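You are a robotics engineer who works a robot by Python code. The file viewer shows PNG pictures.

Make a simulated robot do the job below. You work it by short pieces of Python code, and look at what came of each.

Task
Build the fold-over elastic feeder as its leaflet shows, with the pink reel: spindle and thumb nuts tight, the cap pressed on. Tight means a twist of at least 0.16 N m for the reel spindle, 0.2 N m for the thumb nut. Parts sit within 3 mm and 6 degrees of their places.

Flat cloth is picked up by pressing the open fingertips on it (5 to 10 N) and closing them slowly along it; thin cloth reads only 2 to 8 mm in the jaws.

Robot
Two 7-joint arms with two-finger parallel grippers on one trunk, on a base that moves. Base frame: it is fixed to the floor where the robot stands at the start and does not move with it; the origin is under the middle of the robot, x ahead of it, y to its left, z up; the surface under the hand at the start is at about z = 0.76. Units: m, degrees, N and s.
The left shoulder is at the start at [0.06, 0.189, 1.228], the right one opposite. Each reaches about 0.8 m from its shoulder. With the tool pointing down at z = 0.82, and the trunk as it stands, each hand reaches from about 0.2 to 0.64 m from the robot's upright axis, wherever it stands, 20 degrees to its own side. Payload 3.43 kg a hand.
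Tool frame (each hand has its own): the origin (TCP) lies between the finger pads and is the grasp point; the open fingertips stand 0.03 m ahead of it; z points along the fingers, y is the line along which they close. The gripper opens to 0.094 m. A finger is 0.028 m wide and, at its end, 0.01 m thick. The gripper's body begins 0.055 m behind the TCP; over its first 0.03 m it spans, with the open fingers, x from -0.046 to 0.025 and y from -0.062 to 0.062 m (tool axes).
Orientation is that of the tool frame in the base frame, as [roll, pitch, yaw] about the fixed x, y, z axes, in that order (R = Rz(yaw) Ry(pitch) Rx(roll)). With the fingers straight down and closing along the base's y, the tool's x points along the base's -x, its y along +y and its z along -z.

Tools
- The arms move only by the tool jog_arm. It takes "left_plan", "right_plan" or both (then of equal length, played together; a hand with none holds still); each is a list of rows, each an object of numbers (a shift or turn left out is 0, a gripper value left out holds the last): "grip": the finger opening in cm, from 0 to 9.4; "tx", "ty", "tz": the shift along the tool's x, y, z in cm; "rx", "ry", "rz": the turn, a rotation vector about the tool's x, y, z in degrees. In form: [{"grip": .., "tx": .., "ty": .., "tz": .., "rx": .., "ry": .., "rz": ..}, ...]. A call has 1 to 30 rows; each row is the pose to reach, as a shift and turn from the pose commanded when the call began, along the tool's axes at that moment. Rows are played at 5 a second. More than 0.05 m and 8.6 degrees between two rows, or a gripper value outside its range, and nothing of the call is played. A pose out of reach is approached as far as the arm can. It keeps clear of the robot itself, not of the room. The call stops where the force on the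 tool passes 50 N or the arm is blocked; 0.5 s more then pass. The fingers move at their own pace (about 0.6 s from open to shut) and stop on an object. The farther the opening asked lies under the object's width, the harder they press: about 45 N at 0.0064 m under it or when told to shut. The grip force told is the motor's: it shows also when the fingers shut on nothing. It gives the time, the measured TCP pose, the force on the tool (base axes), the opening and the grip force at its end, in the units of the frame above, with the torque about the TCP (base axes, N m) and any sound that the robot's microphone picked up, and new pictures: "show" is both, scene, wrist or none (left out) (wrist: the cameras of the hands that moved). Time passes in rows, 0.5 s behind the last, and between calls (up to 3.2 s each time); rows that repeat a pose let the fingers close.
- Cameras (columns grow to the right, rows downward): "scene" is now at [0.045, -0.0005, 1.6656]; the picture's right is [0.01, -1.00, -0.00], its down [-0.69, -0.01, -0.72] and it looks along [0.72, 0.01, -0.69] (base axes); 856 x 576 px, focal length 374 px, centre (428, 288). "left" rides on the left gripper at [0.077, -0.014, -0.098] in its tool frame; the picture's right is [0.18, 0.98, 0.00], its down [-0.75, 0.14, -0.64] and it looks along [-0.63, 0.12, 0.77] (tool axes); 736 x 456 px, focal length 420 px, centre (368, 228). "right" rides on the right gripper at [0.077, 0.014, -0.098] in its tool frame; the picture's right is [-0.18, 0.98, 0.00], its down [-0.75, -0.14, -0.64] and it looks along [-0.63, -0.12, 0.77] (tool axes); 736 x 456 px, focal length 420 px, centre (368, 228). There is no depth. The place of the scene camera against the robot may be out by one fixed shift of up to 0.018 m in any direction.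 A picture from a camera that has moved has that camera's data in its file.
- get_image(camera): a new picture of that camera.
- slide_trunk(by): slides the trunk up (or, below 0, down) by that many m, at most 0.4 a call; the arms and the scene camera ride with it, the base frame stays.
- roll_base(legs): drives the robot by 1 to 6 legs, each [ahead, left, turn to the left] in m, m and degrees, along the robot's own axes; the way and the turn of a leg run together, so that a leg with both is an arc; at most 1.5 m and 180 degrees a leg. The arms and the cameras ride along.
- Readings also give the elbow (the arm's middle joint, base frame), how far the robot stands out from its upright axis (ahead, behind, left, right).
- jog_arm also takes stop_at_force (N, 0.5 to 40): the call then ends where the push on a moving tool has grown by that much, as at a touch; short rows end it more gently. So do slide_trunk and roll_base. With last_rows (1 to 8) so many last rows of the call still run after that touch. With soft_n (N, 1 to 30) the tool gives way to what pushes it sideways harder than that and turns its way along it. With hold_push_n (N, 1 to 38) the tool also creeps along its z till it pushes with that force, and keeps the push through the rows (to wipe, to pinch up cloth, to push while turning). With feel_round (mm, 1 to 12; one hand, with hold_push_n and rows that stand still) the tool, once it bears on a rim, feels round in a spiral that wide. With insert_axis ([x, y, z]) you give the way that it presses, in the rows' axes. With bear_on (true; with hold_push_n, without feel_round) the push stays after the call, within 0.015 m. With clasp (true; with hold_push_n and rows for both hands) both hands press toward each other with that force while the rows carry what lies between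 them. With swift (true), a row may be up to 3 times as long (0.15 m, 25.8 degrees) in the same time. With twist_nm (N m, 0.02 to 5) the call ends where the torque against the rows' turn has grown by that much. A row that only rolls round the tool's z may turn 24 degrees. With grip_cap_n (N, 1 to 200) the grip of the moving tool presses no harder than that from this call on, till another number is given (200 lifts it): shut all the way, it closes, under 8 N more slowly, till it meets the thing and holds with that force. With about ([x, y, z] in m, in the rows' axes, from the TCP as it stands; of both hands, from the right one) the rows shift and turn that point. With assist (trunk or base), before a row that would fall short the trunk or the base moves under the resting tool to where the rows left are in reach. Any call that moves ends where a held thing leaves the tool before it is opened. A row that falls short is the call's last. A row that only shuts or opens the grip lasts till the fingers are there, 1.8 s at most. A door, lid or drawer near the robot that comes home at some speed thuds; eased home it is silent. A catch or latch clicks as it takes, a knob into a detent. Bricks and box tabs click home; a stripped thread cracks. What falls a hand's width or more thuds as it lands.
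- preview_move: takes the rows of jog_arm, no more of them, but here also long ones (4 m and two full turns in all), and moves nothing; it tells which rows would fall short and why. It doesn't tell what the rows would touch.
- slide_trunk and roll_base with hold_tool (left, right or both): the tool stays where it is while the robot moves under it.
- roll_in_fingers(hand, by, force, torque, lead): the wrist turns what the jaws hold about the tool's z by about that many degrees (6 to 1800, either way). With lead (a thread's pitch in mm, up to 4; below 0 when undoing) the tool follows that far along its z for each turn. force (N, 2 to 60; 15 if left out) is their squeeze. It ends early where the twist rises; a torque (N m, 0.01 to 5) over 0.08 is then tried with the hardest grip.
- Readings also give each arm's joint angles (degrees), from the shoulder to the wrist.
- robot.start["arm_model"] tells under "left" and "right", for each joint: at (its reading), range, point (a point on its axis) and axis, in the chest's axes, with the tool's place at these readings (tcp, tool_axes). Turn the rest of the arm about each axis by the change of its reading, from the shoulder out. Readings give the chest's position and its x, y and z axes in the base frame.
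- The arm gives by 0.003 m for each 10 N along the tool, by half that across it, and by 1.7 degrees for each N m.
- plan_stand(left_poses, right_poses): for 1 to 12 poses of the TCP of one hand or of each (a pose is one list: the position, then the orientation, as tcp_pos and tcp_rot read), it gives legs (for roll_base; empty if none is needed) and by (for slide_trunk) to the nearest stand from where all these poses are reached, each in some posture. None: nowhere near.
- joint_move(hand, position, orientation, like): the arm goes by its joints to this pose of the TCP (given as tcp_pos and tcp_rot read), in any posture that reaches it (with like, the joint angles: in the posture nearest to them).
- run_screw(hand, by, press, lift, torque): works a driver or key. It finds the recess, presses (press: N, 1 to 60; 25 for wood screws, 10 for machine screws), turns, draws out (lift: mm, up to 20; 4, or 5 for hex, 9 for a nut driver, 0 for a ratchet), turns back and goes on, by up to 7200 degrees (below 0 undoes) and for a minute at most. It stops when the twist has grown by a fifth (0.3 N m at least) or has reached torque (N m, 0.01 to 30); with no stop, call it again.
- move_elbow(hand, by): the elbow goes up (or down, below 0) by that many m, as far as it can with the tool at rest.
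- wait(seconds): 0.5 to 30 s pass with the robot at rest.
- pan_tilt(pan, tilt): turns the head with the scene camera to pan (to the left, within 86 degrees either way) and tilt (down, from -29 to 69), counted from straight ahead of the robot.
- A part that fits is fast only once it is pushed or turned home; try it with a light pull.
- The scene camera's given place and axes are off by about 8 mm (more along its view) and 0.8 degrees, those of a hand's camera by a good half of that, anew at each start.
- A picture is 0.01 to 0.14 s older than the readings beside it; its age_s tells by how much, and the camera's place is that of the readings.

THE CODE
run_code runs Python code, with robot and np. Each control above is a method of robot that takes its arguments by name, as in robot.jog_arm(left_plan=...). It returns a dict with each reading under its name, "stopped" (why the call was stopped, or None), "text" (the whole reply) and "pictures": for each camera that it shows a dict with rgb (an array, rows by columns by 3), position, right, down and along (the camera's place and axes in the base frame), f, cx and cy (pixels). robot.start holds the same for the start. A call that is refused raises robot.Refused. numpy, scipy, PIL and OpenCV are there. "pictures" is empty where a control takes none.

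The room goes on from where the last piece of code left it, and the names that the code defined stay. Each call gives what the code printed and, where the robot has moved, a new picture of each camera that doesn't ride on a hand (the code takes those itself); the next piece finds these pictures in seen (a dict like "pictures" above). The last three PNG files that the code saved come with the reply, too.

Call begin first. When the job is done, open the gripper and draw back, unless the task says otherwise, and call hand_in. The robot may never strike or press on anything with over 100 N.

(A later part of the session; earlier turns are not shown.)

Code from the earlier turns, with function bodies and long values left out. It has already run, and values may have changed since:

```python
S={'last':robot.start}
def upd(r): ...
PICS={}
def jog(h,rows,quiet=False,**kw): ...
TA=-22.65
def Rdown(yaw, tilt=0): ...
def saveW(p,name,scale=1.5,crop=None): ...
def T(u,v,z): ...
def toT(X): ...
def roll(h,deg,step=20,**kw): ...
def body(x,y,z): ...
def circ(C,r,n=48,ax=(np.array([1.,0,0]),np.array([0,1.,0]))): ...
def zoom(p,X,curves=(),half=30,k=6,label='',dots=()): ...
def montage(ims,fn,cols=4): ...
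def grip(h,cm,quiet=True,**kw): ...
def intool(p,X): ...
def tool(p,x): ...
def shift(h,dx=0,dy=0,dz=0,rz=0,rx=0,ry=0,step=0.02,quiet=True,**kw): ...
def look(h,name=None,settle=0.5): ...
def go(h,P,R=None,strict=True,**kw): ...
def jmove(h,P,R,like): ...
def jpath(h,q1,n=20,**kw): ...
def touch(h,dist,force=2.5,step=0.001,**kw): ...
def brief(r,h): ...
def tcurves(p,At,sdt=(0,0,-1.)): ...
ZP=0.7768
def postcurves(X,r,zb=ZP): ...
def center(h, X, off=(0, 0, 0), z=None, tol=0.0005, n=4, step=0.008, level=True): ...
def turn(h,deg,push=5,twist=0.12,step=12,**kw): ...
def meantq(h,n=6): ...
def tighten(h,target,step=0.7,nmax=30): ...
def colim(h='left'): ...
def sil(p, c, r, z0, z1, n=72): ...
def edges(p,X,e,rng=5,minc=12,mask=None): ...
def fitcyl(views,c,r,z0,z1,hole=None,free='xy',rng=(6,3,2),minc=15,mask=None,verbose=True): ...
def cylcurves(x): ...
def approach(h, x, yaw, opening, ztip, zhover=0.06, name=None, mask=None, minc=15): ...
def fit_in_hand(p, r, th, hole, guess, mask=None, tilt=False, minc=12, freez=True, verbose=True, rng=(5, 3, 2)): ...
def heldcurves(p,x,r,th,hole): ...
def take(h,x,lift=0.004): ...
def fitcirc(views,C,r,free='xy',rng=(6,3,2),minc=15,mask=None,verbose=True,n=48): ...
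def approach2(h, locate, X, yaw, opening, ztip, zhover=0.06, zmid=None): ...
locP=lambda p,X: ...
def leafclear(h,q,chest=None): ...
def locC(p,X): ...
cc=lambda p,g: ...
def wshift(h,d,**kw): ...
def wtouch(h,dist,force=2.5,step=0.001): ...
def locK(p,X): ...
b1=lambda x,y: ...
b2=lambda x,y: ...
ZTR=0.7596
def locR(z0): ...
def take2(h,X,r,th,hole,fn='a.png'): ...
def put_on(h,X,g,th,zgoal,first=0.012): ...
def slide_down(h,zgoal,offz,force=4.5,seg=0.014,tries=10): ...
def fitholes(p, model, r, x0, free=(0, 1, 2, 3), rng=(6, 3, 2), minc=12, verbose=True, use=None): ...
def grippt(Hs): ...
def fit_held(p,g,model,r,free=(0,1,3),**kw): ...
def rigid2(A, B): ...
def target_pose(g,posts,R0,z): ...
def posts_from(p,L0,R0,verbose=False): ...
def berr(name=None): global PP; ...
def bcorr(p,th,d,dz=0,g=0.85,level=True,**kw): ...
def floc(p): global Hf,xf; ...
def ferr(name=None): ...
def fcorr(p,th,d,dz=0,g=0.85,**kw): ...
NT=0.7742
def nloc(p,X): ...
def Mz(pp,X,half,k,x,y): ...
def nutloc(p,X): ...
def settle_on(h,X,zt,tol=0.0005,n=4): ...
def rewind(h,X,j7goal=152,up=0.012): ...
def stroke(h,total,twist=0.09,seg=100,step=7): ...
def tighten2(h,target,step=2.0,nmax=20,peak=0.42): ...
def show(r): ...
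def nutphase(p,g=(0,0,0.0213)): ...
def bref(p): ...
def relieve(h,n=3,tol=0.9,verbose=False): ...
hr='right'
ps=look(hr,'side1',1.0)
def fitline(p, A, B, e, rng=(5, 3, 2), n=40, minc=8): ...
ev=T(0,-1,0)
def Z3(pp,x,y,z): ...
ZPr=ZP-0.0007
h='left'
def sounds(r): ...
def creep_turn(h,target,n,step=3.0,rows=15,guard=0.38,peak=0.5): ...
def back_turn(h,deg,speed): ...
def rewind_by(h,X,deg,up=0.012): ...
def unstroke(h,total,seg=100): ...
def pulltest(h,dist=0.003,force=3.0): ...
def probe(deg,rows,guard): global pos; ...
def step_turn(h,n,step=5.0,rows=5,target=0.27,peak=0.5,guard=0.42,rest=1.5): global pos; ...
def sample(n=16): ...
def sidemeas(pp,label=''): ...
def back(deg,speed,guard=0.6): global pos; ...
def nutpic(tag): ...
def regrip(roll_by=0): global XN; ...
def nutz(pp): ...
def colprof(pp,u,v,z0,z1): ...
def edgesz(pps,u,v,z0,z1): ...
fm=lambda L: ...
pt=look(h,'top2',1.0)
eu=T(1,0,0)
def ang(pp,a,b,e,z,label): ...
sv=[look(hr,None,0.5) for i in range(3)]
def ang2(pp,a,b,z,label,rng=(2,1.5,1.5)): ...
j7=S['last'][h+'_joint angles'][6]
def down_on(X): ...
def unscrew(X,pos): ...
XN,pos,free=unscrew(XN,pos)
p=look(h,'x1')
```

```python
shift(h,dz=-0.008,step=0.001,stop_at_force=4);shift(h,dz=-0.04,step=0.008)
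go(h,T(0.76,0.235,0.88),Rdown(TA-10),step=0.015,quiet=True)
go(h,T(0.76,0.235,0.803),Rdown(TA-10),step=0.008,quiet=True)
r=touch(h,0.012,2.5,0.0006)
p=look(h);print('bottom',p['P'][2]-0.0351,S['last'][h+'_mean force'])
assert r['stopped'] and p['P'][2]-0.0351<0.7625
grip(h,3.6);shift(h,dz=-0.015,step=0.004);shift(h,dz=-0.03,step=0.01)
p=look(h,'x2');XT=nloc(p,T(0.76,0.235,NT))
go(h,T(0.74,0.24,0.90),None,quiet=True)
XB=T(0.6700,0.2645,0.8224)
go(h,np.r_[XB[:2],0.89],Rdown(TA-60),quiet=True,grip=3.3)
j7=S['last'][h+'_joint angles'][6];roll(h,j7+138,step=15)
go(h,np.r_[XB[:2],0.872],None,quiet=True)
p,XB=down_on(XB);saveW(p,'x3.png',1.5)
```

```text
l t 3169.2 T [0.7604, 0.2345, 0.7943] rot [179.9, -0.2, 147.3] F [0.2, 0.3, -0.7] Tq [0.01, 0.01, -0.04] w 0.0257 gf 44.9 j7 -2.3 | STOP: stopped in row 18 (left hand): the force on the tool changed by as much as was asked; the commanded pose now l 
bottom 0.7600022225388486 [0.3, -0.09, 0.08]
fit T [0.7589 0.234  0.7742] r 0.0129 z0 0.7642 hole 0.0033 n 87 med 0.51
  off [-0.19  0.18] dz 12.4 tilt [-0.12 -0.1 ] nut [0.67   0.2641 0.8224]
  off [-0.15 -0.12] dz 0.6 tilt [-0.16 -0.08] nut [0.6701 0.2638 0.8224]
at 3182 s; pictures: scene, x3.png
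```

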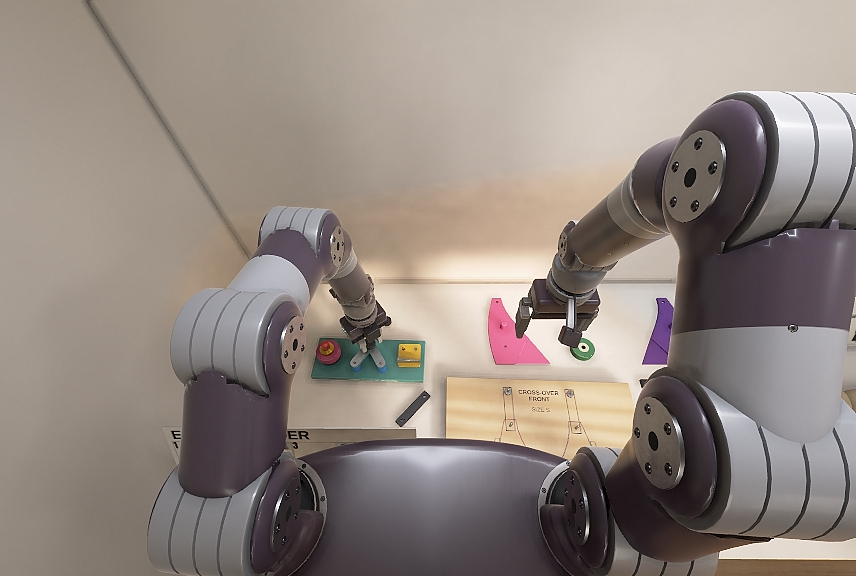

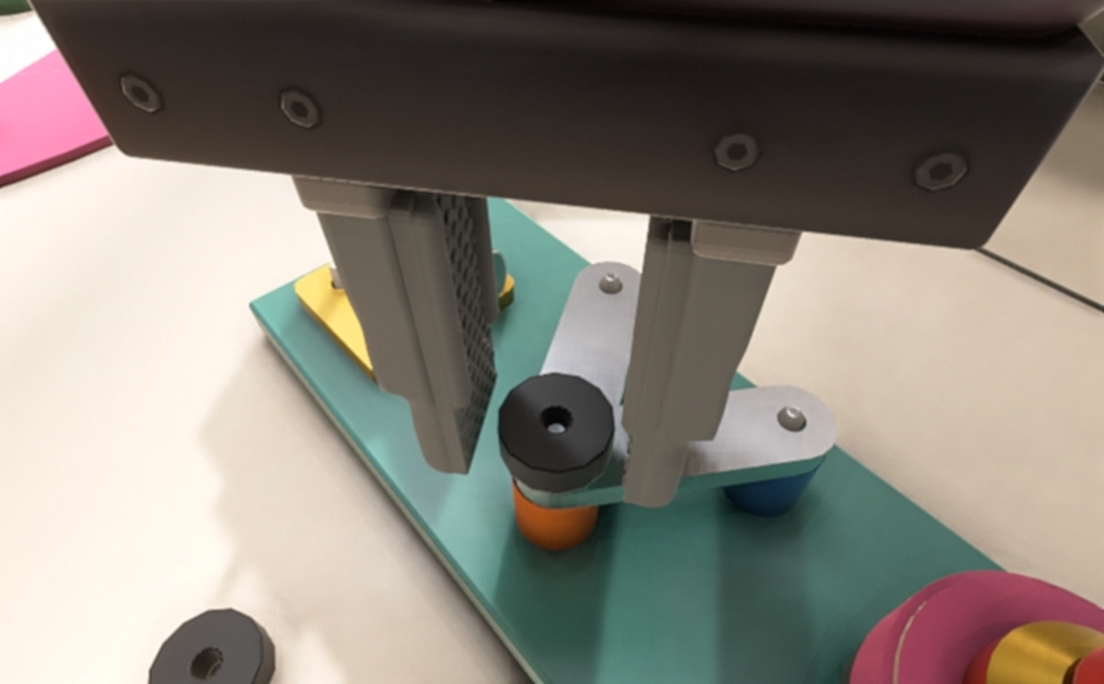

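```python
grip(h,2.75);grip(h,0,grip_cap_n=200);relieve(h,2,1.5)
pos=1434.
for k in range(10):
    j0=S['last'][h+'_joint angles'][6]
    r=jog(h,[dict(rz=-1.0*(i+1)) for i in range(3)],quiet=True,twist_nm=0.5);a=r[h+'_torque'][2];t,f=meantq(h,3);pos+=j0-S['last'][h+'_joint angles'][6]
    print(round(pos,1),a,np.round(t[2],3),S['last'][h+'_gripper_width'],sounds(r))
    if r['stopped']: break
assert not r['stopped']
XB,pos,free=unscrew(XB,pos);print(pos,free)
p=look(h,'x4');g_=fit_in_hand(p,0.0131,0.010,0.0033,[0,0,0.0211],freez=False);saveW(p,'x4.png',1.5)
```

```text
1432.1 -0.26 -0.277 0.0253 []
1429.0 -0.23 -0.237 0.0253 []
1425.8 -0.21 -0.187 0.0253 []
1422.6 -0.16 -0.173 0.0253 []
1419.9 -0.14 -0.133 0.0253 []
1416.0 -0.11 -0.107 0.0253 []
1413.5 -0.08 -0.043 0.0253 []
1411.0 -0.05 -0.02 0.0253 []
1406.9 -0.05 -0.037 0.0253 []
1404.1 -0.01 -0.023 0.0253 []
   j7 -8.5 z 0.8446 [1.  0.4 0.4] [-0.07, -0.02, 0.03] []
   j7 93.0 z 0.8448 [2.4 3.3 0.8] [0.04, 0.08, -0.02] []
   j7 165.3 z 0.8451 [-3.4 -1.7  2.8] [-0.05, 0.02, -0.03] []
pos 1130.5
  off [-0.25 -0.06] dz 11.9 tilt [-0.55 -0.14] nut [0.6703 0.264  0.8232]
  off [-0.41  0.53] dz 0.7 tilt [ 0.22 -0.22] nut [0.6692 0.2634 0.8232]
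  off [-0.41  0.55] dz 0.7 tilt [ 0.22 -0.22] nut [0.6692 0.2634 0.8232]
   j7 -33.8 z 0.8439 [ 3.7 -0.1  0.4] [-0.09, 0.1, -0.03] []
   j7 66.2 z 0.8445 [2.  3.2 0.1] [0.01, -0.03, -0.02] []
   j7 163.8 z 0.8438 [-6.6 -0.2  1.1] [-0.02, 0.2, -0.04] []
pos 832.1
  off [-0.09  0.61] dz 12.2 tilt [0.23 0.  ] nut [0.6702 0.2642 0.824 ]
  off [-0.47 -0.08] dz 0.5 tilt [0.21 0.05] nut [0.6692 0.2643 0.824 ]
   j7 -34.2 z 0.8454 [0.8 0.2 0. ] [-0.01, -0.04, -0.04] []
   j7 66.4 z 0.8463 [1.7 3.5 0.1] [0.0, -0.05, -0.07] []
   j7 165.1 z 0.8462 [-1.8  1.1 -0.4] [0.04, 0.16, -0.08] []
pos 531.7
  off [-0.26 -0.45] dz 12.6 tilt [ 0.1 -0.2] nut [0.6689 0.2642 0.8248]
  off [ 0.17 -0.43] dz -0.9 tilt [ 0.15 -0.22] nut [0.6695 0.2643 0.8248]
   j7 -34.6 z 0.8457 [ 2.6 -0.1 -0.2] [-0.01, -0.02, -0.03] []
   j7 66.7 z 0.8462 [3.1 5.6 0.3] [0.03, -0.07, -0.02] []
   j7 166.0 z 0.8471 [-3.4  0.1  0. ] [0.25, -0.09, -0.02] []
pos 231.10000000000002
  off [-0.24  0.46] dz 10.7 tilt [ 0.06 -0.13] nut [0.6705 0.2635 0.8257]
  off [-0.49  0.15] dz 1.5 tilt [ 0.03 -0.1 ] nut [0.6693 0.2637 0.8257]
  off [0.15 0.14] dz -0.7 tilt [ 0.01 -0.08] nut [0.6698 0.2644 0.8257]
pos 81 z 0.8465 dz 0.0 [ 0.9  0.2 -0.2] True []
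pos 30 z 0.8467 dz 0.0 [0.3 0.5 0.1] True []
pos -19 z 0.8479 dz 0.9 [ 0.1 -0.3 -0.2] False []
pos -70 z 0.8531 dz 3.8 [ 0.1 -0.3  0. ] False []
-69.99999999999996 True
in hand mm [-0.03  0.13 21.1 ] tilt 0.0 n 65 med 0.36
at 3354 s; pictures: scene, x4.png
```

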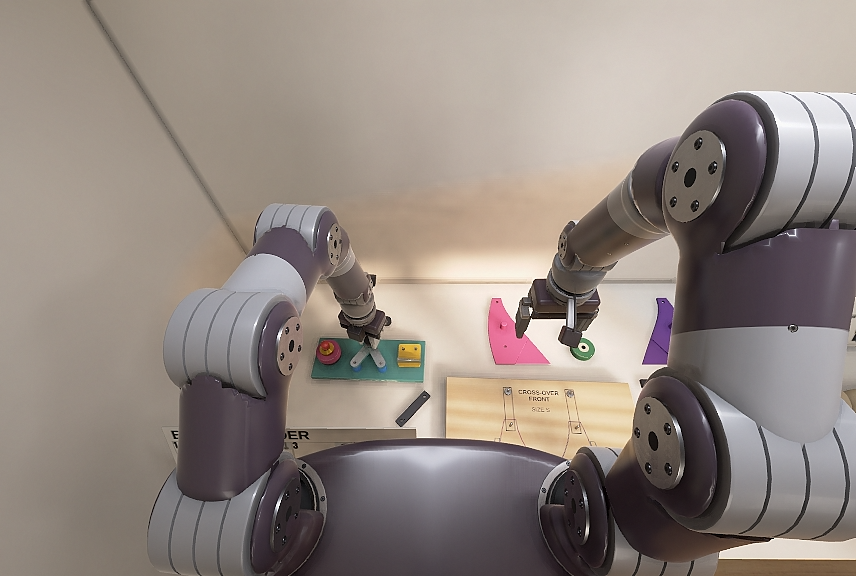

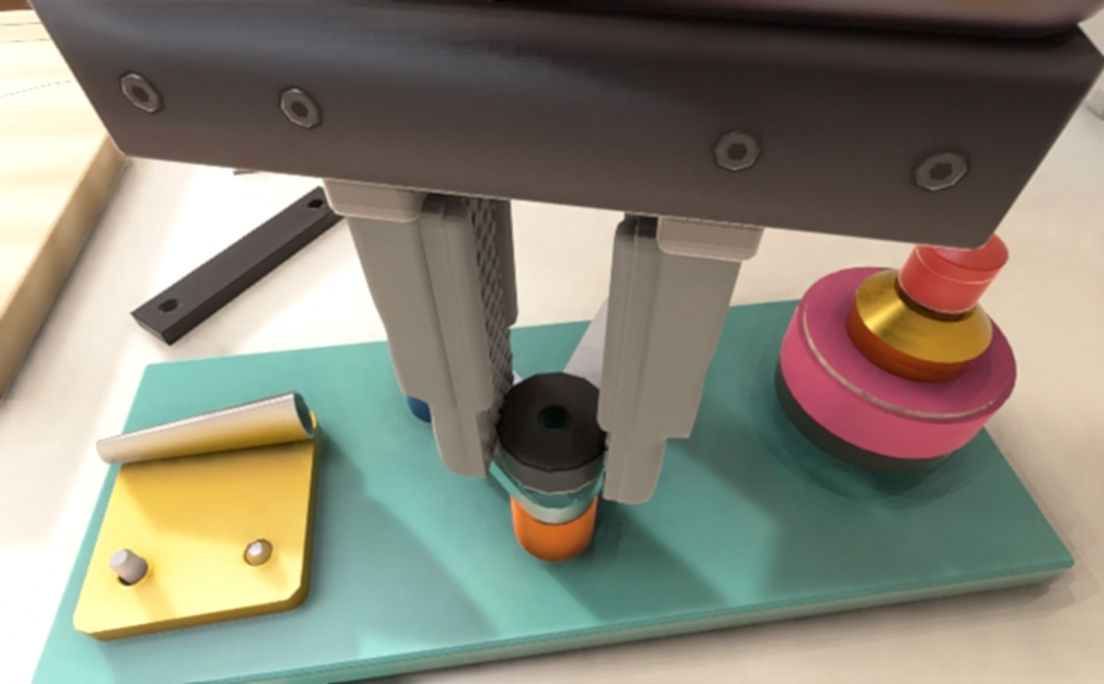

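```python
shift(h,dz=-0.006,step=0.001,stop_at_force=4);shift(h,dz=-0.03,step=0.008)
offN=np.array([0.0,0.0001,0.0351])
S2b=T(0.6682,0.1526,0.7948)
go(h,np.r_[S2b[:2],0.885],Rdown(TA+125),step=0.015,quiet=True)
j7=S['last'][h+'_joint angles'][6];roll(h,-(155-j7),step=10)
p=center(h,S2b,offN,z=0.866,tol=0.0008,n=2)
p=look(h,'x5',0.8)
montage([zoom(p,S2b,[circ(S2b,0.0021),circ(np.r_[S2b[:2],0.7845],0.0035)],half=25,k=10)],'m.png')
```

```text
centre err mm [-0.32 -0.42] z 0.8658 tilt 0.19 iters 1
at 3362 s; pictures: scene, m.png
```

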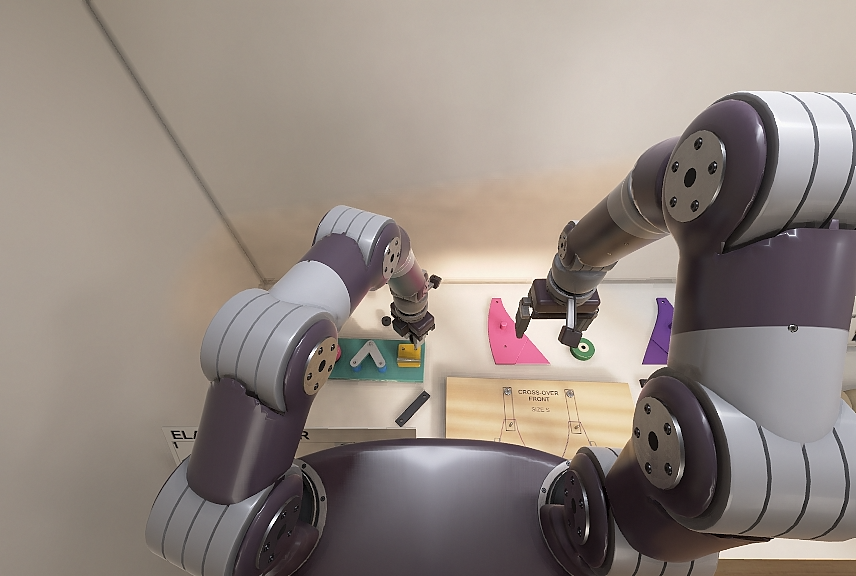

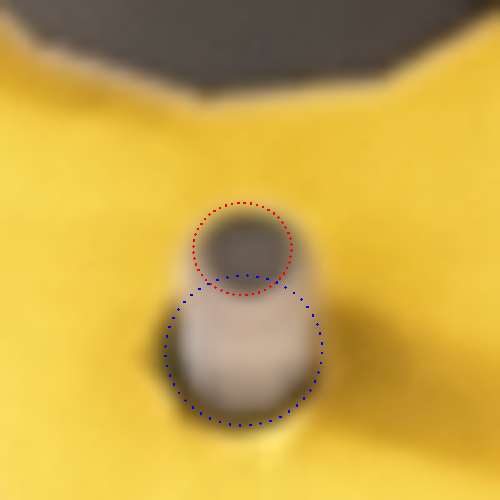

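```python
def set_on(X,ztip):
    p=center(h,X,offN,z=ztip+offN[2]+0.003,tol=0.0004,n=5)
    r=touch(h,0.011,3.0,0.0005)
    for i in range(5):
        p=look(h,None,0.8);b=p['P'][2]-offN[2];o=intool(p,X);t,f=meantq(h,3);print('bottom',round(b,4),np.round(f,2),np.round(o*1000,2))
        if b<ztip-0.0052: return True
        if np.hypot(*f[:2])>0.5:
            lat=np.r_[f[:2],0];wshift(h,lat/np.linalg.norm(lat)*0.0005)
        else: shift(h,(o[0]-offN[0])*0.6,(o[1]-offN[1])*0.6,-0.0003)
        r=touch(h,0.007,3.0,0.0005)
    return False
def run_down(ztop):
    pos=0.;relieve(h,3,1.5)
    for k in range(3):
        j0=S['last'][h+'_joint angles'][6]
        r=turn(h,103,push=3,twist=0.10,step=7)
        p=look(h,None,0.5);pos+=j0-S['last'][h+'_joint angles'][6];print('bottom',round(p['P'][2]-offN[2],4),S['last'][h+'_mean force'],pos)
        if r['stopped']: return None,pos,True
        if np.hypot(*S['last'][h+'_mean force'][:2])>2.5: relieve(h,2,2.0)
    X=np.r_[tool(p,[0,0,0.0211])[:2],ztop+(1407-pos)/360*0.001]
    for s in range(3):
        p,X=rewind_by(h,X,-305)
        j0=S['last'][h+'_joint angles'][6]
        r,p=stroke(h,j0+157,seg=105)
        d=j0-S['last'][h+'_joint angles'][6];pos+=d;X[2]-=d/360*0.001;print('pos',pos)
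        if r['stopped']: return X,pos,True
    return X,pos,False
assert set_on(S2b,0.7948)
XN,pos,st=run_down(0.7978)
```

```text
centre err mm [0.48 0.3 ] z 0.8323 tilt 0.23 iters 4
l t 3371.6 T [0.6687, 0.1518, 0.8276] rot [179.8, 0.0, -67.8] F [-0.1, -0.1, -0.3] Tq [-0.01, 0.04, -0.03] w 0.0247 gf 45.2 j7 154.9 | STOP: stopped in row 12 (left hand): the force on the tool changed by as much as was asked; the commanded pose now l 
bottom 0.7931 [ 0.05 -0.05  0.04] [-0.96 -0.11 33.43]
l t 3377.3 T [0.6671, 0.1528, 0.824] rot [179.9, 0.0, -67.8] F [0.5, 1.0, -0.6] Tq [0.05, -0.03, 0.01] w 0.0247 gf 44.7 j7 155.2 | STOP: stopped in row 12 (left hand): the force on the tool changed by as much as was asked; the commanded pose now l 
bottom 0.7885 [-1.78  1.92  0.26] [ 1.39 -0.05 28.83]
l t 3386.9 T [0.6687, 0.1536, 0.8215] rot [-179.7, 0.1, -170.7] F [3.8, -2.1, 1.2] Tq [-0.09, -0.15, 0.03] w 0.0247 gf 44.8 j7 52.1  
bottom 0.7871 [3.6, -1.9, 1.25] 103.19999999999999
l t 3393.7 T [0.6684, 0.1518, 0.822] rot [-179.7, 0.4, 86.2] F [-3.0, -4.5, 3.4] Tq [-0.01, 0.19, 0.01] w 0.0247 gf 45.1 j7 -51.9  
bottom 0.7868 [-1.1, -4.12, 2.21] 207.39999999999998
l t 3400.1 T [0.6666, 0.1518, 0.822] rot [-179.9, 0.2, -16.7] F [-2.6, 1.9, 4.8] Tq [0.05, 0.17, -0.01] w 0.0247 gf 45.2 j7 -153.4  
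bottom 0.787 [-2.77, 2.1, 3.5] 309.9
  off [ 0.17 -0.2 ] dz 11.3 tilt [0.13 0.07] nut [0.667  0.1533 0.8008]
  off [-0.04  0.09] dz -0.3 tilt [0.16 0.04] nut [0.6674 0.1531 0.8008]
l t 3417.9 T [0.6664, 0.1525, 0.8217] rot [-180.0, 0.1, -176.7] F [2.1, -1.1, 1.7] Tq [-0.04, 0.01, 0.04] w 0.0258 gf 45.0 j7 46.8  
   bottom 0.7861 [2.71, -1.14, 1.58]
l t 3421.9 T [0.6687, 0.1508, 0.8205] rot [179.9, 0.1, 78.0] F [0.1, -1.9, 3.0] Tq [-0.03, -0.04, 0.03] w 0.0258 gf 45.1 j7 -58.9  
   bottom 0.7859 [-0.48, -1.26, 2.75]
l t 3425.8 T [0.6669, 0.152, 0.8218] rot [179.9, 0.1, -19.7] F [-0.1, -1.9, 0.3] Tq [-0.05, -0.03, 0.01] w 0.0258 gf 45.0 j7 -157.3  
   bottom 0.7867 [-0.07, -1.94, -0.08]
pos 618.2
  off [-0.21 -0.27] dz 11.8 tilt [0.12 0.11] nut [0.6665 0.1521 0.8   ]
  off [-0.02  0.4 ] dz 0.3 tilt [0.14 0.13] nut [0.6673 0.1519 0.8   ]
l t 3440.7 T [0.6679, 0.152, 0.8216] rot [-179.7, 0.1, -179.9] F [2.1, -2.5, 1.6] Tq [-0.06, -0.03, 0.04] w 0.0247 gf 44.9 j7 42.3  
   bottom 0.786 [1.7, -1.87, 2.24]
l t 3444.6 T [0.6678, 0.1509, 0.8194] rot [-179.8, 0.3, 75.3] F [2.6, -5.6, 1.3] Tq [0.07, 0.21, -0.02] w 0.0247 gf 44.6 j7 -63.1  
   bottom 0.7855 [2.11, -5.59, 1.48]
l t 3451.0 T [0.6675, 0.152, 0.8207] rot [-179.9, 0.0, -20.0] F [-2.6, 1.7, 2.4] Tq [0.18, -0.14, 0.04] w 0.0247 gf 45.5 j7 -156.6  
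   bottom 0.7854 [-2.12, 1.91, 2.6]
pos 922.7
  off [-0.93  0.3 ] dz 11.9 tilt [-0.08 -0.2 ] nut [0.6676 0.1521 0.7991]
  off [0.09 0.05] dz 0.2 tilt [ 0.   -0.12] nut [0.6673 0.1527 0.7991]
l t 3465.8 T [0.6687, 0.1521, 0.8207] rot [-180.0, 0.1, -179.7] F [5.9, -1.7, 2.1] Tq [0.12, 0.03, 0.05] w 0.0257 gf 44.4 j7 43.7  
   bottom 0.7851 [4.72, -2.34, 0.76]
l t 3472.5 T [0.6671, 0.1503, 0.8192] rot [179.9, 0.2, 74.9] F [-4.2, -4.6, 0.0] Tq [-0.07, -0.04, 0.07] w 0.0257 gf 44.6 j7 -62.2  
   bottom 0.7841 [-4.06, -4.06, 0.34]
l t 3478.8 T [0.6662, 0.1529, 0.8197] rot [179.8, 0.4, -20.0] F [-2.2, 2.2, 3.9] Tq [0.06, 0.2, 0.02] w 0.0257 gf 44.8 j7 -158.1  
   bottom 0.7852 [-2.49, 2.83, 4.32]
pos 1228.7
at 3482 s; pictures: scene
```

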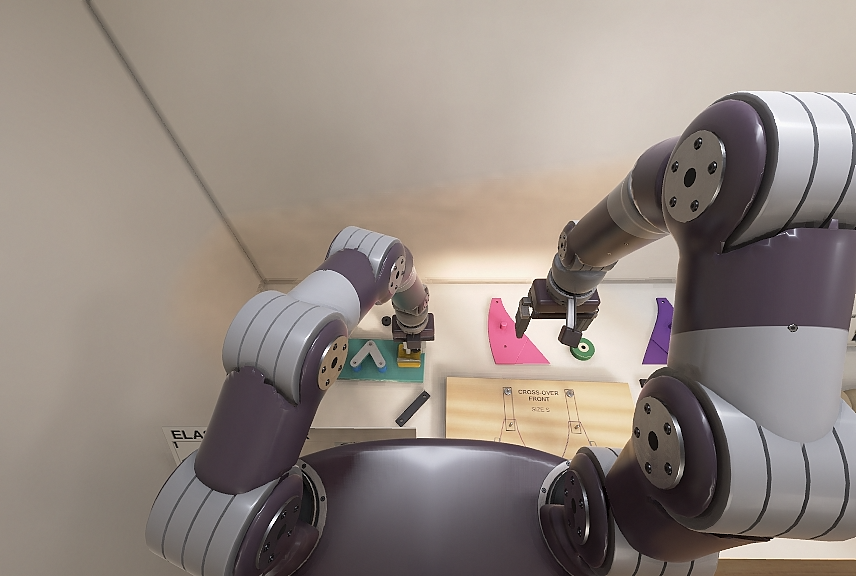

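```python
p,XN=rewind_by(h,XN,-305)
j0=S['last'][h+'_joint angles'][6]
r,p=stroke(h,120,seg=60,step=4)
pos+=j0-S['last'][h+'_joint angles'][6];print('pos',pos)
grip(h,3.2);XN[2]=0.7980;p,XN=settle_on(h,XN,XN[2]+0.0211,tol=0.0005,n=3)
grip(h,2.75);grip(h,0,quiet=False,grip_cap_n=200);relieve(h,2,1.5,True)
if not r['stopped']: done=step_turn(h,20,5.0,5,target=0.17,guard=0.36,rest=0.5)
```

```text
off [-0.72  0.34] dz 12.3 tilt [ 0.03 -0.03] nut [0.667  0.1533 0.7983]
  off [0.38 0.13] dz -0.8 tilt [0.   0.01] nut [0.6662 0.1532 0.7983]
l t 3496.9 T [0.6681, 0.1527, 0.8182] rot [-179.7, 0.0, -134.8] F [-0.9, -0.1, 3.0] Tq [-0.31, -0.09, 0.05] w 0.0249 gf 45.1 j7 88.0  
   bottom 0.7834 [1.01, -0.16, 2.17]
l t 3500.8 T [0.6694, 0.1529, 0.8183] rot [-179.8, 0.1, 165.3] F [3.8, -2.0, 0.9] Tq [-0.23, 0.15, 0.04] w 0.0248 gf 44.9 j7 27.6  
   bottom 0.7835 [2.71, -1.45, 2.21]
pos 1349.4
  off [ 0.07 -0.66] dz -1.5 tilt [-0.25  0.06] nut [0.6678 0.1523 0.798 ]
  off [-0.44 -0.02] dz 0.7 tilt [-0.25  0.03] nut [0.6685 0.1518 0.798 ]
l t 3507.4 T [0.6679, 0.1526, 0.8199] rot [-179.8, 0.0, 165.2] F [0.8, -0.4, -0.6] Tq [0.04, -0.06, -0.03] w 0.0248 gf 44.9 j7 27.8  
  F [ 0.34 -0.23 -0.03] Tq [-0.005 -0.01   0.01 ]
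1354.3 j7 22.9 end 0.03 rest [-0.055 -0.022 -0.002] 0.0248 [-0.5 -1.9  0.1] ph 11.2 [] 
1359.4 j7 17.8 end -0.02 rest [-0.025 -0.025 -0.008] 0.0248 [-0.1 -1.8 -0.1] ph 12.0 [] 
1364.1 j7 13.1 end -0.01 rest [-0.038 -0.025 -0.012] 0.0248 [-0.4 -2.   0.1] ph -12.2 [] 
1369.2 j7 8.0 end 0.03 rest [-0.032 -0.005  0.018] 0.0248 [-0.3 -2.  -0.1] ph -12.5 [] 
1374.3 j7 2.9 end 0.03 rest [-0.032 -0.035  0.015] 0.0248 [-0.2 -1.7  2.6] ph 11.5 [] 
1379.4 j7 -2.2 end 0.09 rest [-0.023 -0.032  0.008] 0.0248 [-0.3 -2.3  0.1] ph 11.8 [] 
1384.4 j7 -7.2 end 0.1 rest [-0.015  0.005  0.038] 0.0248 [-0.2 -2.1  0.2] ph 11.8 [] 
1389.2 j7 -12.1 end 0.07 rest [-0.04  -0.002  0.022] 0.0248 [-0.5 -2.   0.1] ph 12.5 [] 
1394.3 j7 -17.2 end 0.06 rest [-0.04  -0.018  0.018] 0.0248 [-0.3 -2.3  0.1] ph 12.0 [] 
1399.3 j7 -22.2 end 0.09 rest [-0.05  -0.018  0.055] 0.0248 [-0.3 -2.   0.1] ph 9.5 [] 
1404.5 j7 -27.4 end 0.07 rest [-0.028 -0.028  0.02 ] 0.0248 [-0.3 -2.1 -0. ] ph 11.8 [] 
1409.2 j7 -32.1 end 0.09 rest [-0.055 -0.028  0.042] 0.0248 [-0.4 -2.2  0.3] ph 10.5 [] 
1414.2 j7 -37.1 end 0.13 rest [-0.035 -0.02   0.03 ] 0.0248 [-0.4 -2.   0.1] ph 11.5 [] 
1419.4 j7 -42.3 end 0.1 rest [-0.015  0.042  0.04 ] 0.0248 [-0.1 -1.8  0.3] ph 11.2 [] 
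1424.4 j7 -47.3 end 0.06 rest [-0.04  -0.028  0.03 ] 0.0248 [-0.3 -2.1  0.3] ph 11.0 [] 
1429.4 j7 -52.3 end 0.07 rest [-0.048 -0.028  0.042] 0.0248 [-0.7 -2.   0. ] ph 12.5 [] 
1434.5 j7 -57.4 end 0.12 rest [-0.065 -0.035  0.045] 0.0248 [-0.5 -2.  -0. ] ph 12.5 [] 
1439.6 j7 -62.5 end 0.16 rest [-0.078 -0.028  0.06 ] 0.0248 [-2.8 -1.3  0.2] ph 12.5 [] 
1444.5 j7 -67.4 end 0.1 rest [0.045 0.213 0.042] 0.0248 [-2.5 -1.2  2.5] ph 12.2 [] 
1449.3 j7 -72.2 end 0.12 rest [-0.073 -0.012  0.06 ] 0.0248 [-0.5 -1.7 -0.1] ph 12.2 []
at 3595 s; pictures: scene
```

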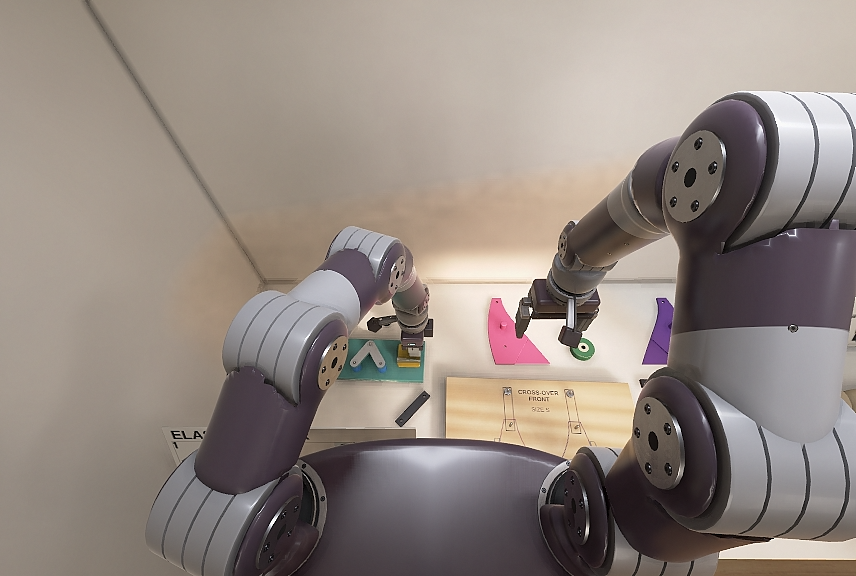

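```python
XN[2]=0.7978
p,XN=rewind_by(h,XN,-210)
print('phase',nutphase(p,intool(p,XN)))
grip(h,2.75);grip(h,0,quiet=False,grip_cap_n=200);relieve(h,2,1.5,True)
def step_turn(h,n,step=5.0,rows=5,target=0.27,peak=0.6,guard=0.5,rest=1.5,ns=6):
    global pos
    for i in range(n):
        j0=S['last'][h+'_joint angles'][6]
        r=upd(robot.jog_arm(left_plan=[dict(rz=step*(k+1)/rows) for k in range(rows)],twist_nm=guard));a=r[h+'_torque'][2];snd=sounds(r)
        w=upd(robot.wait(seconds=rest));snd+=sounds(w);V=[]
        for k in range(ns):
            w=upd(robot.wait(seconds=0.5));snd+=sounds(w);V.append(w[h+'_torque']+w[h+'_mean force'])
        V=np.array(V);t=V[:,:3].mean(0);f=V[:,3:].mean(0);pos+=j0-S['last'][h+'_joint angles'][6]
        pp=look(h)
        print(round(pos,1),'j7',S['last'][h+'_joint angles'][6],'end',a,'rest',np.round(t,3),'sd',np.round(V[:,:3].std(0),2),S['last'][h+'_gripper_width'],np.round(f,1),'ph',round(nutphase(pp),1),snd,'STOP' if r['stopped'] else '')
        if r['stopped'] or snd or t[2]>target or a>peak: return True
        if np.hypot(*f[:2])>3.5: relieve(h,2,2.5)
    return False
done=step_turn(h,3,17,28) or step_turn(h,4,11,28) or step_turn(h,6,6,30)
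```

```text
off [-0.1  0.6] dz 12.2 tilt [-0.18 -0.05] nut [0.6678 0.1529 0.7978]
  off [-0.15 -0.16] dz 0.4 tilt [-0.15 -0.11] nut [0.6673 0.1527 0.7978]
phase -8.714285714285715
l t 3604.6 T [0.668, 0.153, 0.8191] rot [-179.8, 0.0, -84.9] F [1.3, 1.1, -0.1] Tq [-0.04, -0.05, 0.01] w 0.0249 gf 44.8 j7 138.7  
  F [ 1.75  0.85 -0.1 ] Tq [ 0.025 -0.02   0.025]
  F [-0.02 -1.52  0.22] Tq [-0.04  -0.035  0.045]
1465.9 j7 122.1 end 0.18 rest [-0.015 -0.103  0.06 ] sd [0.05 0.04 0.03] 0.0254 [0.8 1.5 0.4] ph -8.5 [] 
1483.6 j7 104.4 end 0.24 rest [-0.017 -0.047  0.068] sd [0.04 0.05 0.02] 0.0254 [1.1 1.4 0.3] ph -8.2 [] 
1500.9 j7 87.1 end 0.19 rest [-0.005 -0.03   0.073] sd [0.04 0.05 0.01] 0.0254 [1.2 1.2 0.3] ph -8.2 [] 
1512.4 j7 75.6 end 0.23 rest [-0.048  0.003  0.087] sd [0.04 0.04 0.01] 0.0254 [-0.2 -2.   0.2] ph -7.5 [] 
1523.6 j7 64.4 end 0.29 rest [-0.01  -0.04   0.078] sd [0.02 0.02 0.01] 0.0254 [1.4 1.4 0.1] ph -7.2 [] 
1534.8 j7 53.2 end 0.33 rest [-0.02   0.013  0.102] sd [0.04 0.05 0.02] 0.0254 [-0.2 -2.2  0.4] ph -7.2 [] 
1545.2 j7 42.9 end 0.41 rest [-0.283  0.037  0.098] sd [0.04 0.01 0.01] 0.0254 [-0.1 -1.   0.1] ph -7.0 [] 
1551.8 j7 36.3 end 0.28 rest [-0.305  0.143  0.105] sd [0.06 0.03 0.02] 0.0246 [ 0.4 -1.   0.3] ph -3.5 [] 
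1558.0 j7 30.0 end 0.23 rest [-0.313  0.158  0.132] sd [0.04 0.02 0.02] 0.0248 [ 0.5 -1.   0.2] ph -3.2 [] 
1563.3 j7 24.7 end 0.25 rest [-0.01  -0.085  0.112] sd [0.03 0.06 0.02] 0.0248 [-0.2 -2.1  0.2] ph -3.5 [] 
1568.9 j7 19.1 end 0.27 rest [-0.008 -0.015  0.113] sd [0.04 0.05 0.02] 0.0248 [-0.5 -2.3  0.2] ph -4.0 [] 
1575.8 j7 12.2 end 0.35 rest [-0.165  0.117  0.128] sd [0.04 0.05 0.03] 0.0248 [ 0.6 -1.6  0.2] ph -4.0 [] 
1581.5 j7 6.6 end 0.34 rest [-0.23   0.163  0.13 ] sd [0.09 0.03 0.03] 0.0248 [ 2.7 -1.8  0.1] ph -3.7 []
at 3777 s; pictures: scene
```

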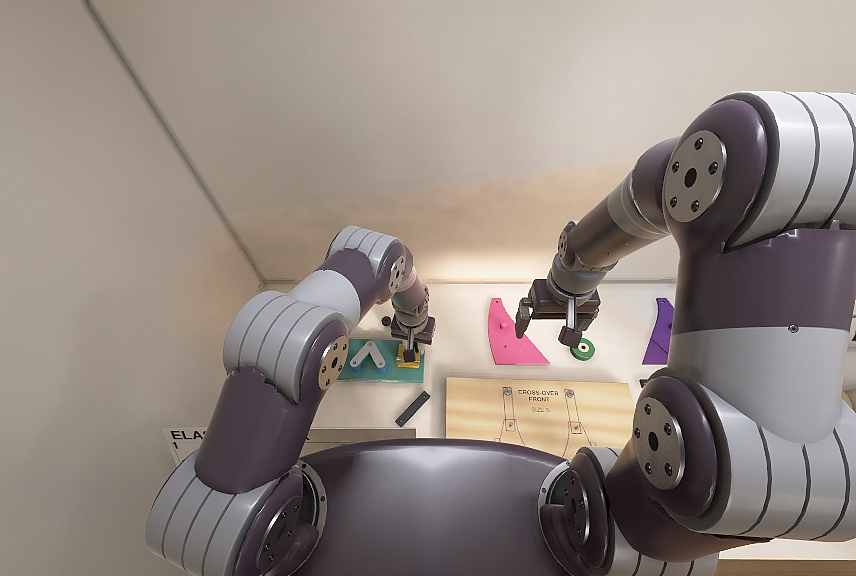

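```python
relieve(h,2,1.5)
done=step_turn(h,10,4,30,target=0.25,peak=0.6,guard=0.55,rest=2.0,ns=8)
```

```text
1584.1 j7 4.0 end 0.19 rest [ 0.065 -0.019  0.148] sd [0.02 0.04 0.03] 0.0246 [-3.8 -1.3  0.1] ph -4.2 [] 
1587.7 j7 0.4 end 0.35 rest [ 0.155 -0.258  0.076] sd [0.04 0.04 0.05] 0.0246 [-0.2  0.9  0.1] ph -4.2 [] 
1590.9 j7 -2.8 end 0.29 rest [ 0.114 -0.201  0.145] sd [0.02 0.05 0.06] 0.0249 [-0.2  1.   0.2] ph -4.0 [] 
1596.0 j7 -7.8 end 0.15 rest [ 0.105 -0.192  0.143] sd [0.06 0.12 0.05] 0.0246 [0.2 0.9 0.4] ph -4.5 [] 
1600.7 j7 -12.6 end 0.3 rest [-0.071  0.051  0.13 ] sd [0.09 0.18 0.03] 0.0246 [-0.3 -1.9  0.5] ph -4.2 [] 
1603.5 j7 -15.5 end 0.03 rest [-0.     0.185  0.232] sd [0.05 0.06 0.06] 0.0249 [2.5 1.2 0.4] ph -5.5 [] STOP
at 3869 s; pictures: scene
```

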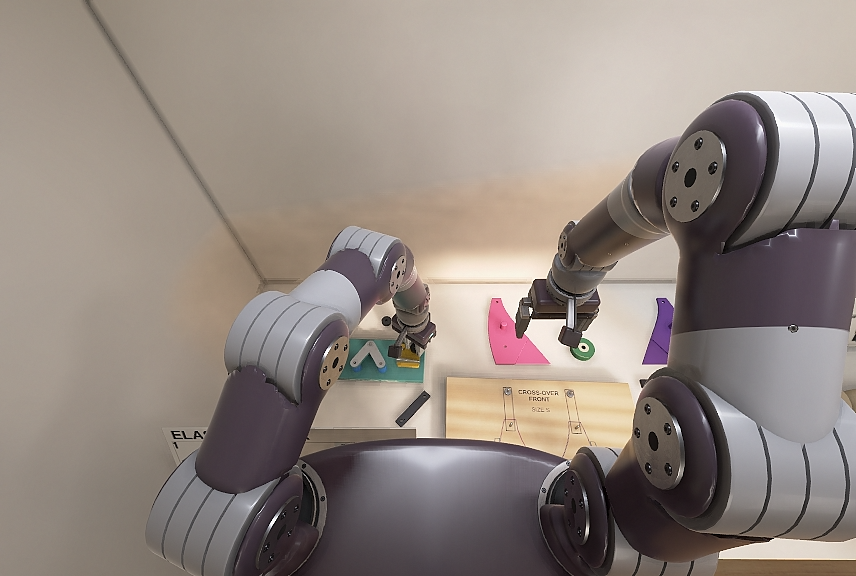

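```python
v=sample(24);print(v[:,2]);pp=look(h,'y1');print(nutphase(pp),S['last'][h+'_joint angles'][6]);saveW(pp,'y1.png',1.5)
```

```text
mean [  0.018  -0.01    0.29    1.633   1.171   0.6    24.9    45.    -14.788]
std  [0.066 0.168 0.045 1.474 0.697 1.084 0.    0.242 0.336]
[0.3  0.34 0.35 0.27 0.24 0.23 0.37 0.36 0.35 0.27 0.22 0.31 0.26 0.27 0.28 0.29 0.31 0.22 0.32 0.34 0.26 0.24 0.32 0.25]
-5.464285714285712 -15.2
at 3882 s; pictures: scene, y1.png
```

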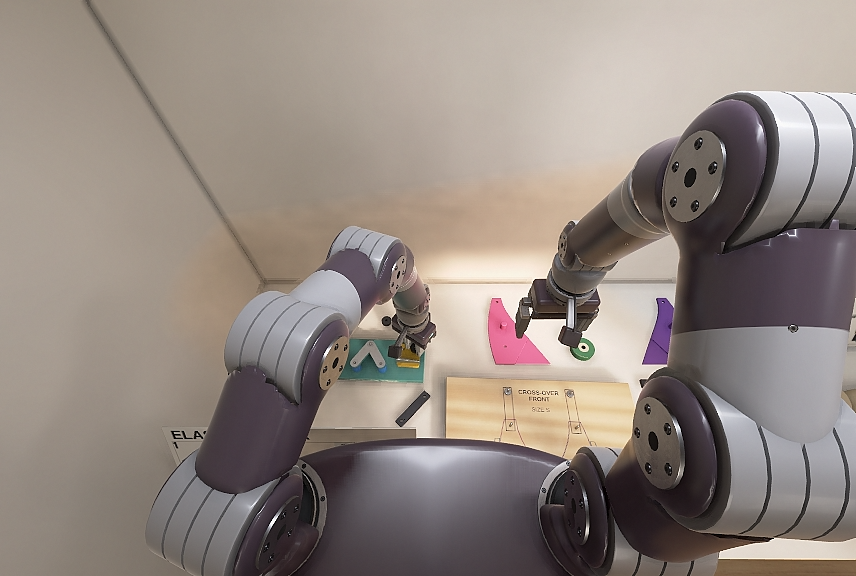

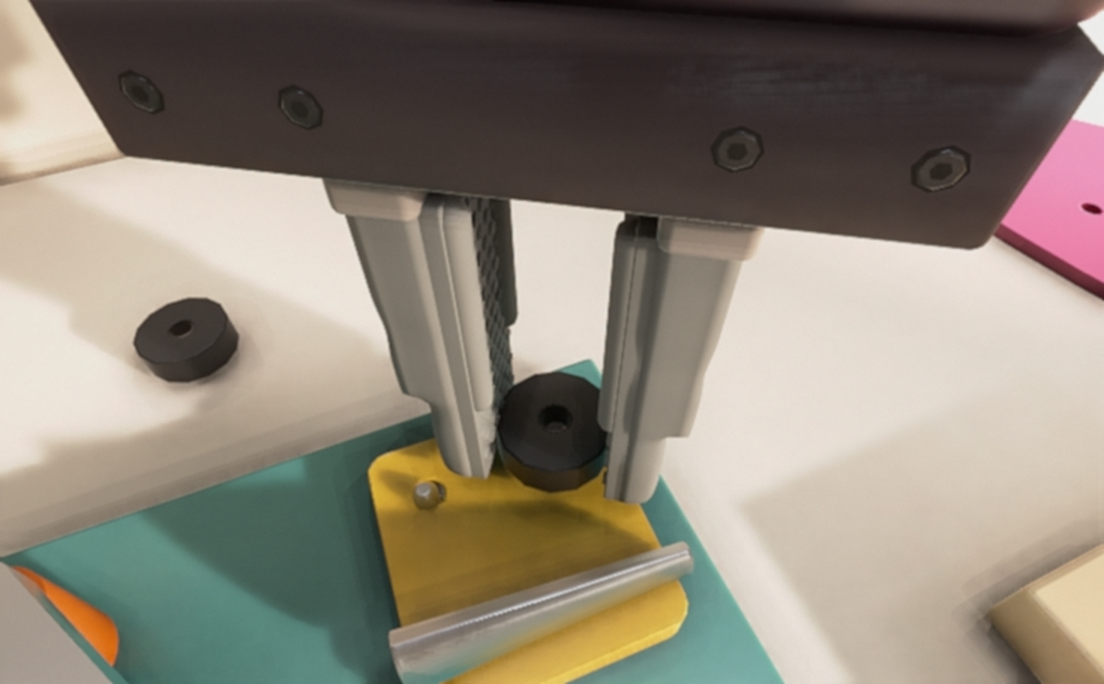

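```python
grip(h,3.3)
t00=S['last']['t'];yaw0=None
for i in range(10):
    pp=look(h,None,0.5 if i<5 else 3.0);X=nutloc(pp,XN);o=intool(pp,X)
    print(round(S['last']['t']-t00,1),'phase',round(nutphase(pp,o),2),'j7',S['last'][h+'_joint angles'][6],np.round(o*1000,2),sounds(S['last']))
saveW(pp,'y2.png',1.5)
```

```text
0.6 phase -4.71 j7 -15.8 [-0.02  0.59 21.62] []
1.1 phase -4.96 j7 -15.8 [ 0.    0.51 21.62] []
1.6 phase -4.96 j7 -15.8 [-0.02  0.52 21.61] []
2.1 phase -4.96 j7 -15.8 [-0.02  0.52 21.61] []
2.6 phase -4.96 j7 -15.8 [-0.03  0.52 21.61] []
5.6 phase -4.96 j7 -15.8 [-0.01  0.53 21.62] []
8.6 phase -5.21 j7 -15.8 [-0.02  0.5  21.61] []
11.6 phase -4.96 j7 -15.8 [-0.02  0.53 21.61] []
14.6 phase -4.96 j7 -15.8 [-0.    0.53 21.61] []
17.6 phase -4.96 j7 -15.8 [-0.01  0.52 21.61] []
at 3900 s; pictures: scene, y2.png
```

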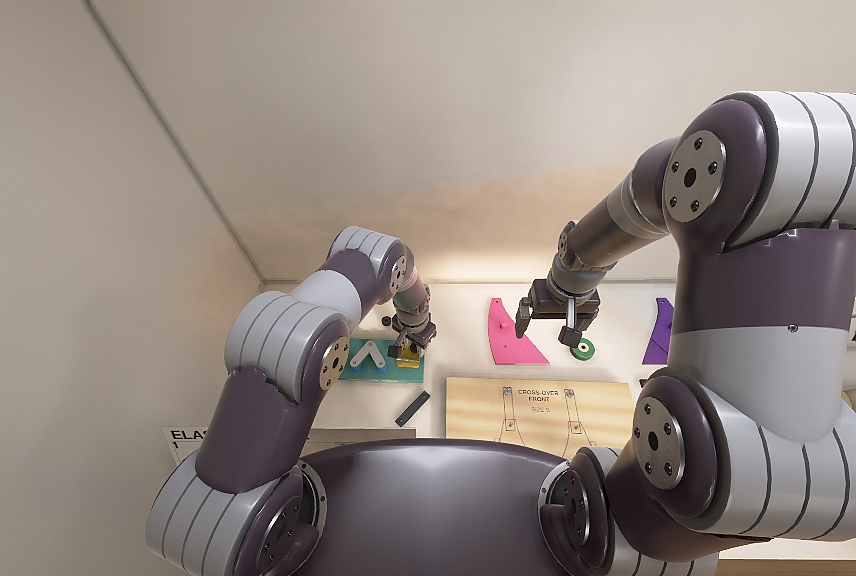

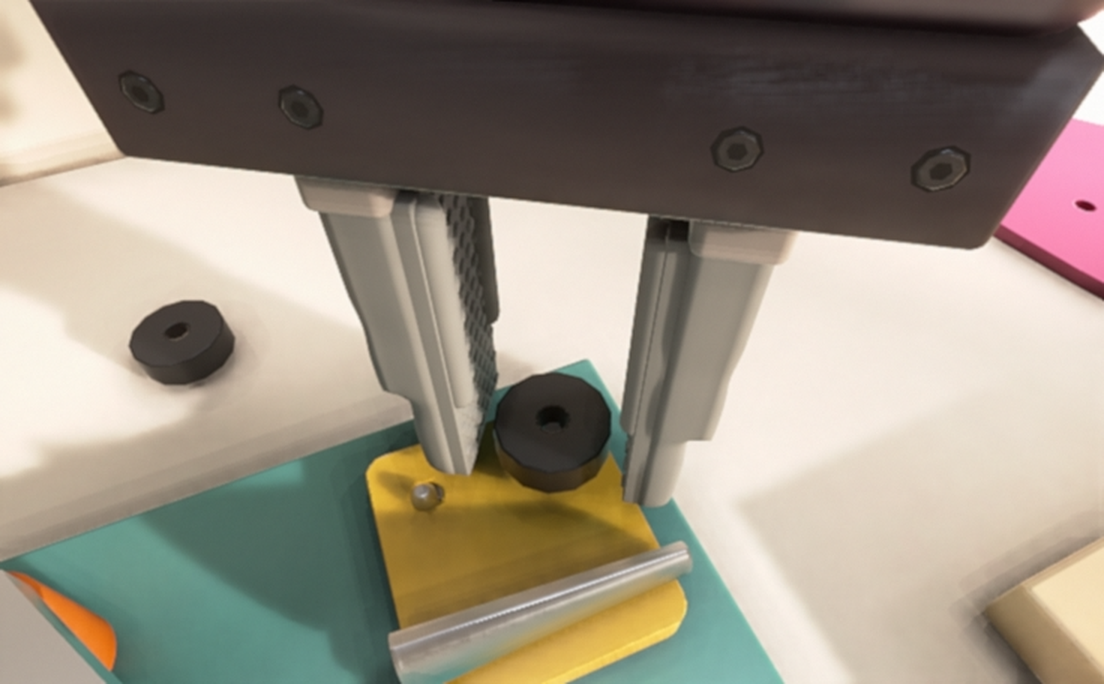

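```python
p,XN=settle_on(h,XN,XN[2]+0.0211,tol=0.0004,n=3)
grip(h,2.75);grip(h,0,quiet=False,grip_cap_n=200)
v=sample(12);print(v[:,2])
pp=look(h);print('phase',nutphase(pp))
```

```text
off [-0.02  0.52] dz 0.5 tilt [-0.11 -0.42] nut [0.6684 0.1517 0.7978]
  off [0.03 0.17] dz -0.2 tilt [ 0.11 -0.1 ] nut [0.6674 0.1518 0.7978]
l t 3902.7 T [0.6673, 0.1522, 0.8204] rot [179.9, -0.2, 121.3] F [-2.2, -1.0, 3.7] Tq [-0.02, -0.11, -0.03] w 0.0249 gf 44.9 j7 -15.0  
mean [  0.006   0.039   0.165  -1.117   0.1     2.492  24.808  44.917 -15.033]
std  [0.07  0.09  0.078 1.512 0.473 1.52  0.028 0.237 0.197]
[0.04 0.1  0.11 0.12 0.21 0.1  0.14 0.14 0.22 0.29 0.2  0.31]
phase -5.714285714285712
at 3909 s; pictures: scene
```

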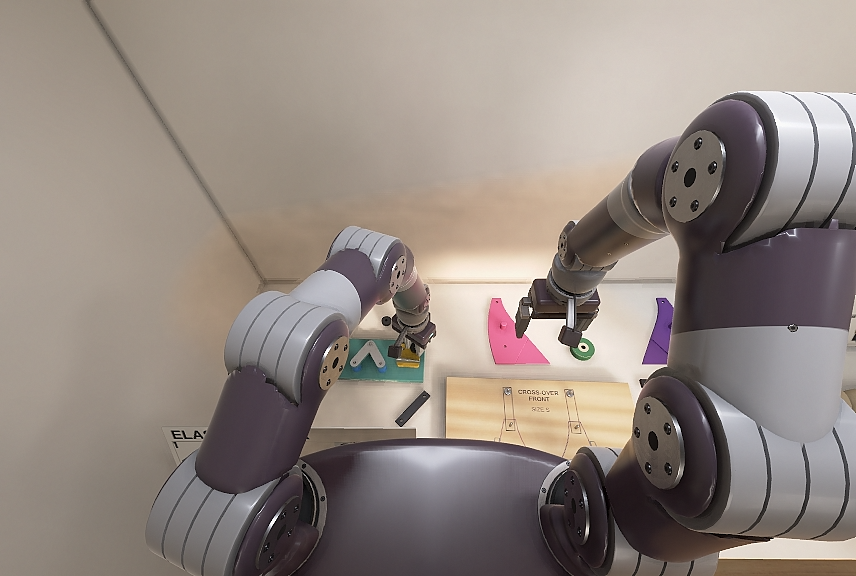

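```python
done=step_turn(h,5,-2.0,10,target=9,peak=9,guard=0.8,rest=3.0,ns=8)
```

```text
1602.0 j7 -13.4 end -0.17 rest [0.014 0.092 0.081] sd [0.07 0.08 0.04] 0.0247 [1.5 1.  0.6] ph -4.5 [] 
1599.4 j7 -10.8 end -0.19 rest [ 0.019 -0.018  0.068] sd [0.08 0.15 0.04] 0.0247 [1.3 1.2 2.9] ph -3.7 [] 
1597.8 j7 -9.2 end -0.14 rest [ 0.016 -0.026  0.046] sd [0.08 0.1  0.04] 0.0247 [1.3 1.4 0.5] ph -3.0 [] 
1596.7 j7 -8.0 end -0.33 rest [ 0.039 -0.018  0.012] sd [0.1  0.1  0.04] 0.0247 [1.3 1.1 0.6] ph -2.5 [] 
1594.5 j7 -5.8 end -0.19 rest [ 0.019 -0.051 -0.019] sd [0.07 0.1  0.04] 0.0247 [1.4 1.3 2.9] ph -2.5 []
at 3959 s; pictures: scene
```

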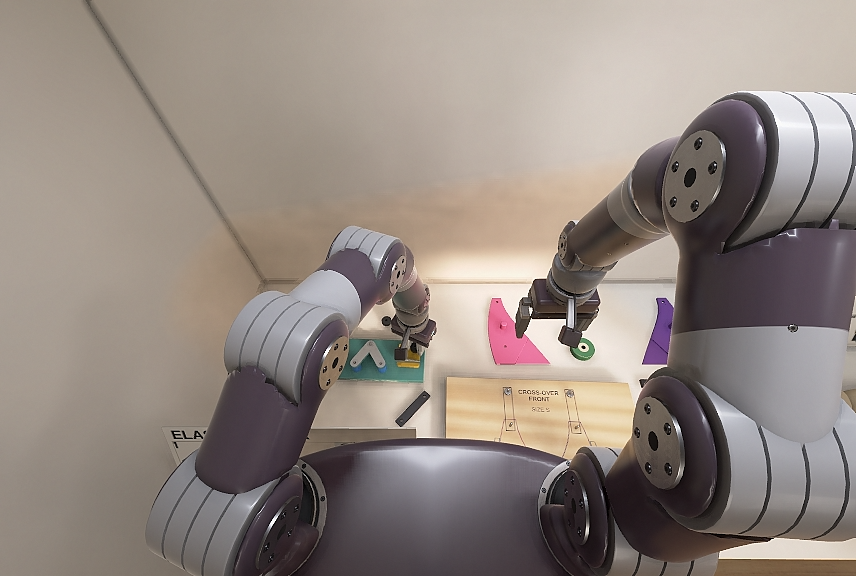

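```python
done=step_turn(h,8,2.0,20,target=0.26,peak=0.7,guard=0.7,rest=3.0,ns=8)
```

```text
1595.6 j7 -7.0 end 0.29 rest [ 0.044 -0.035  0.054] sd [0.08 0.12 0.02] 0.0247 [1.2 1.4 2.9] ph -3.0 [] 
1597.6 j7 -9.0 end 0.26 rest [ 0.021 -0.034  0.088] sd [0.08 0.11 0.04] 0.0247 [1.2 1.  2.9] ph -3.7 [] 
1599.1 j7 -10.5 end 0.25 rest [ 0.051 -0.006  0.129] sd [0.06 0.15 0.05] 0.0247 [1.2 1.2 0.7] ph -3.7 [] 
1601.6 j7 -13.2 end 0.2 rest [ 0.132 -0.124  0.134] sd [0.05 0.06 0.03] 0.0247 [-3.2  1.6  0.6] ph -4.2 [] 
1602.8 j7 -15.4 end 0.46 rest [-0.052 -0.002  0.309] sd [0.07 0.18 0.09] 0.0248 [-0.7 -2.   0.5] ph -5.2 []
at 4022 s; pictures: scene
```

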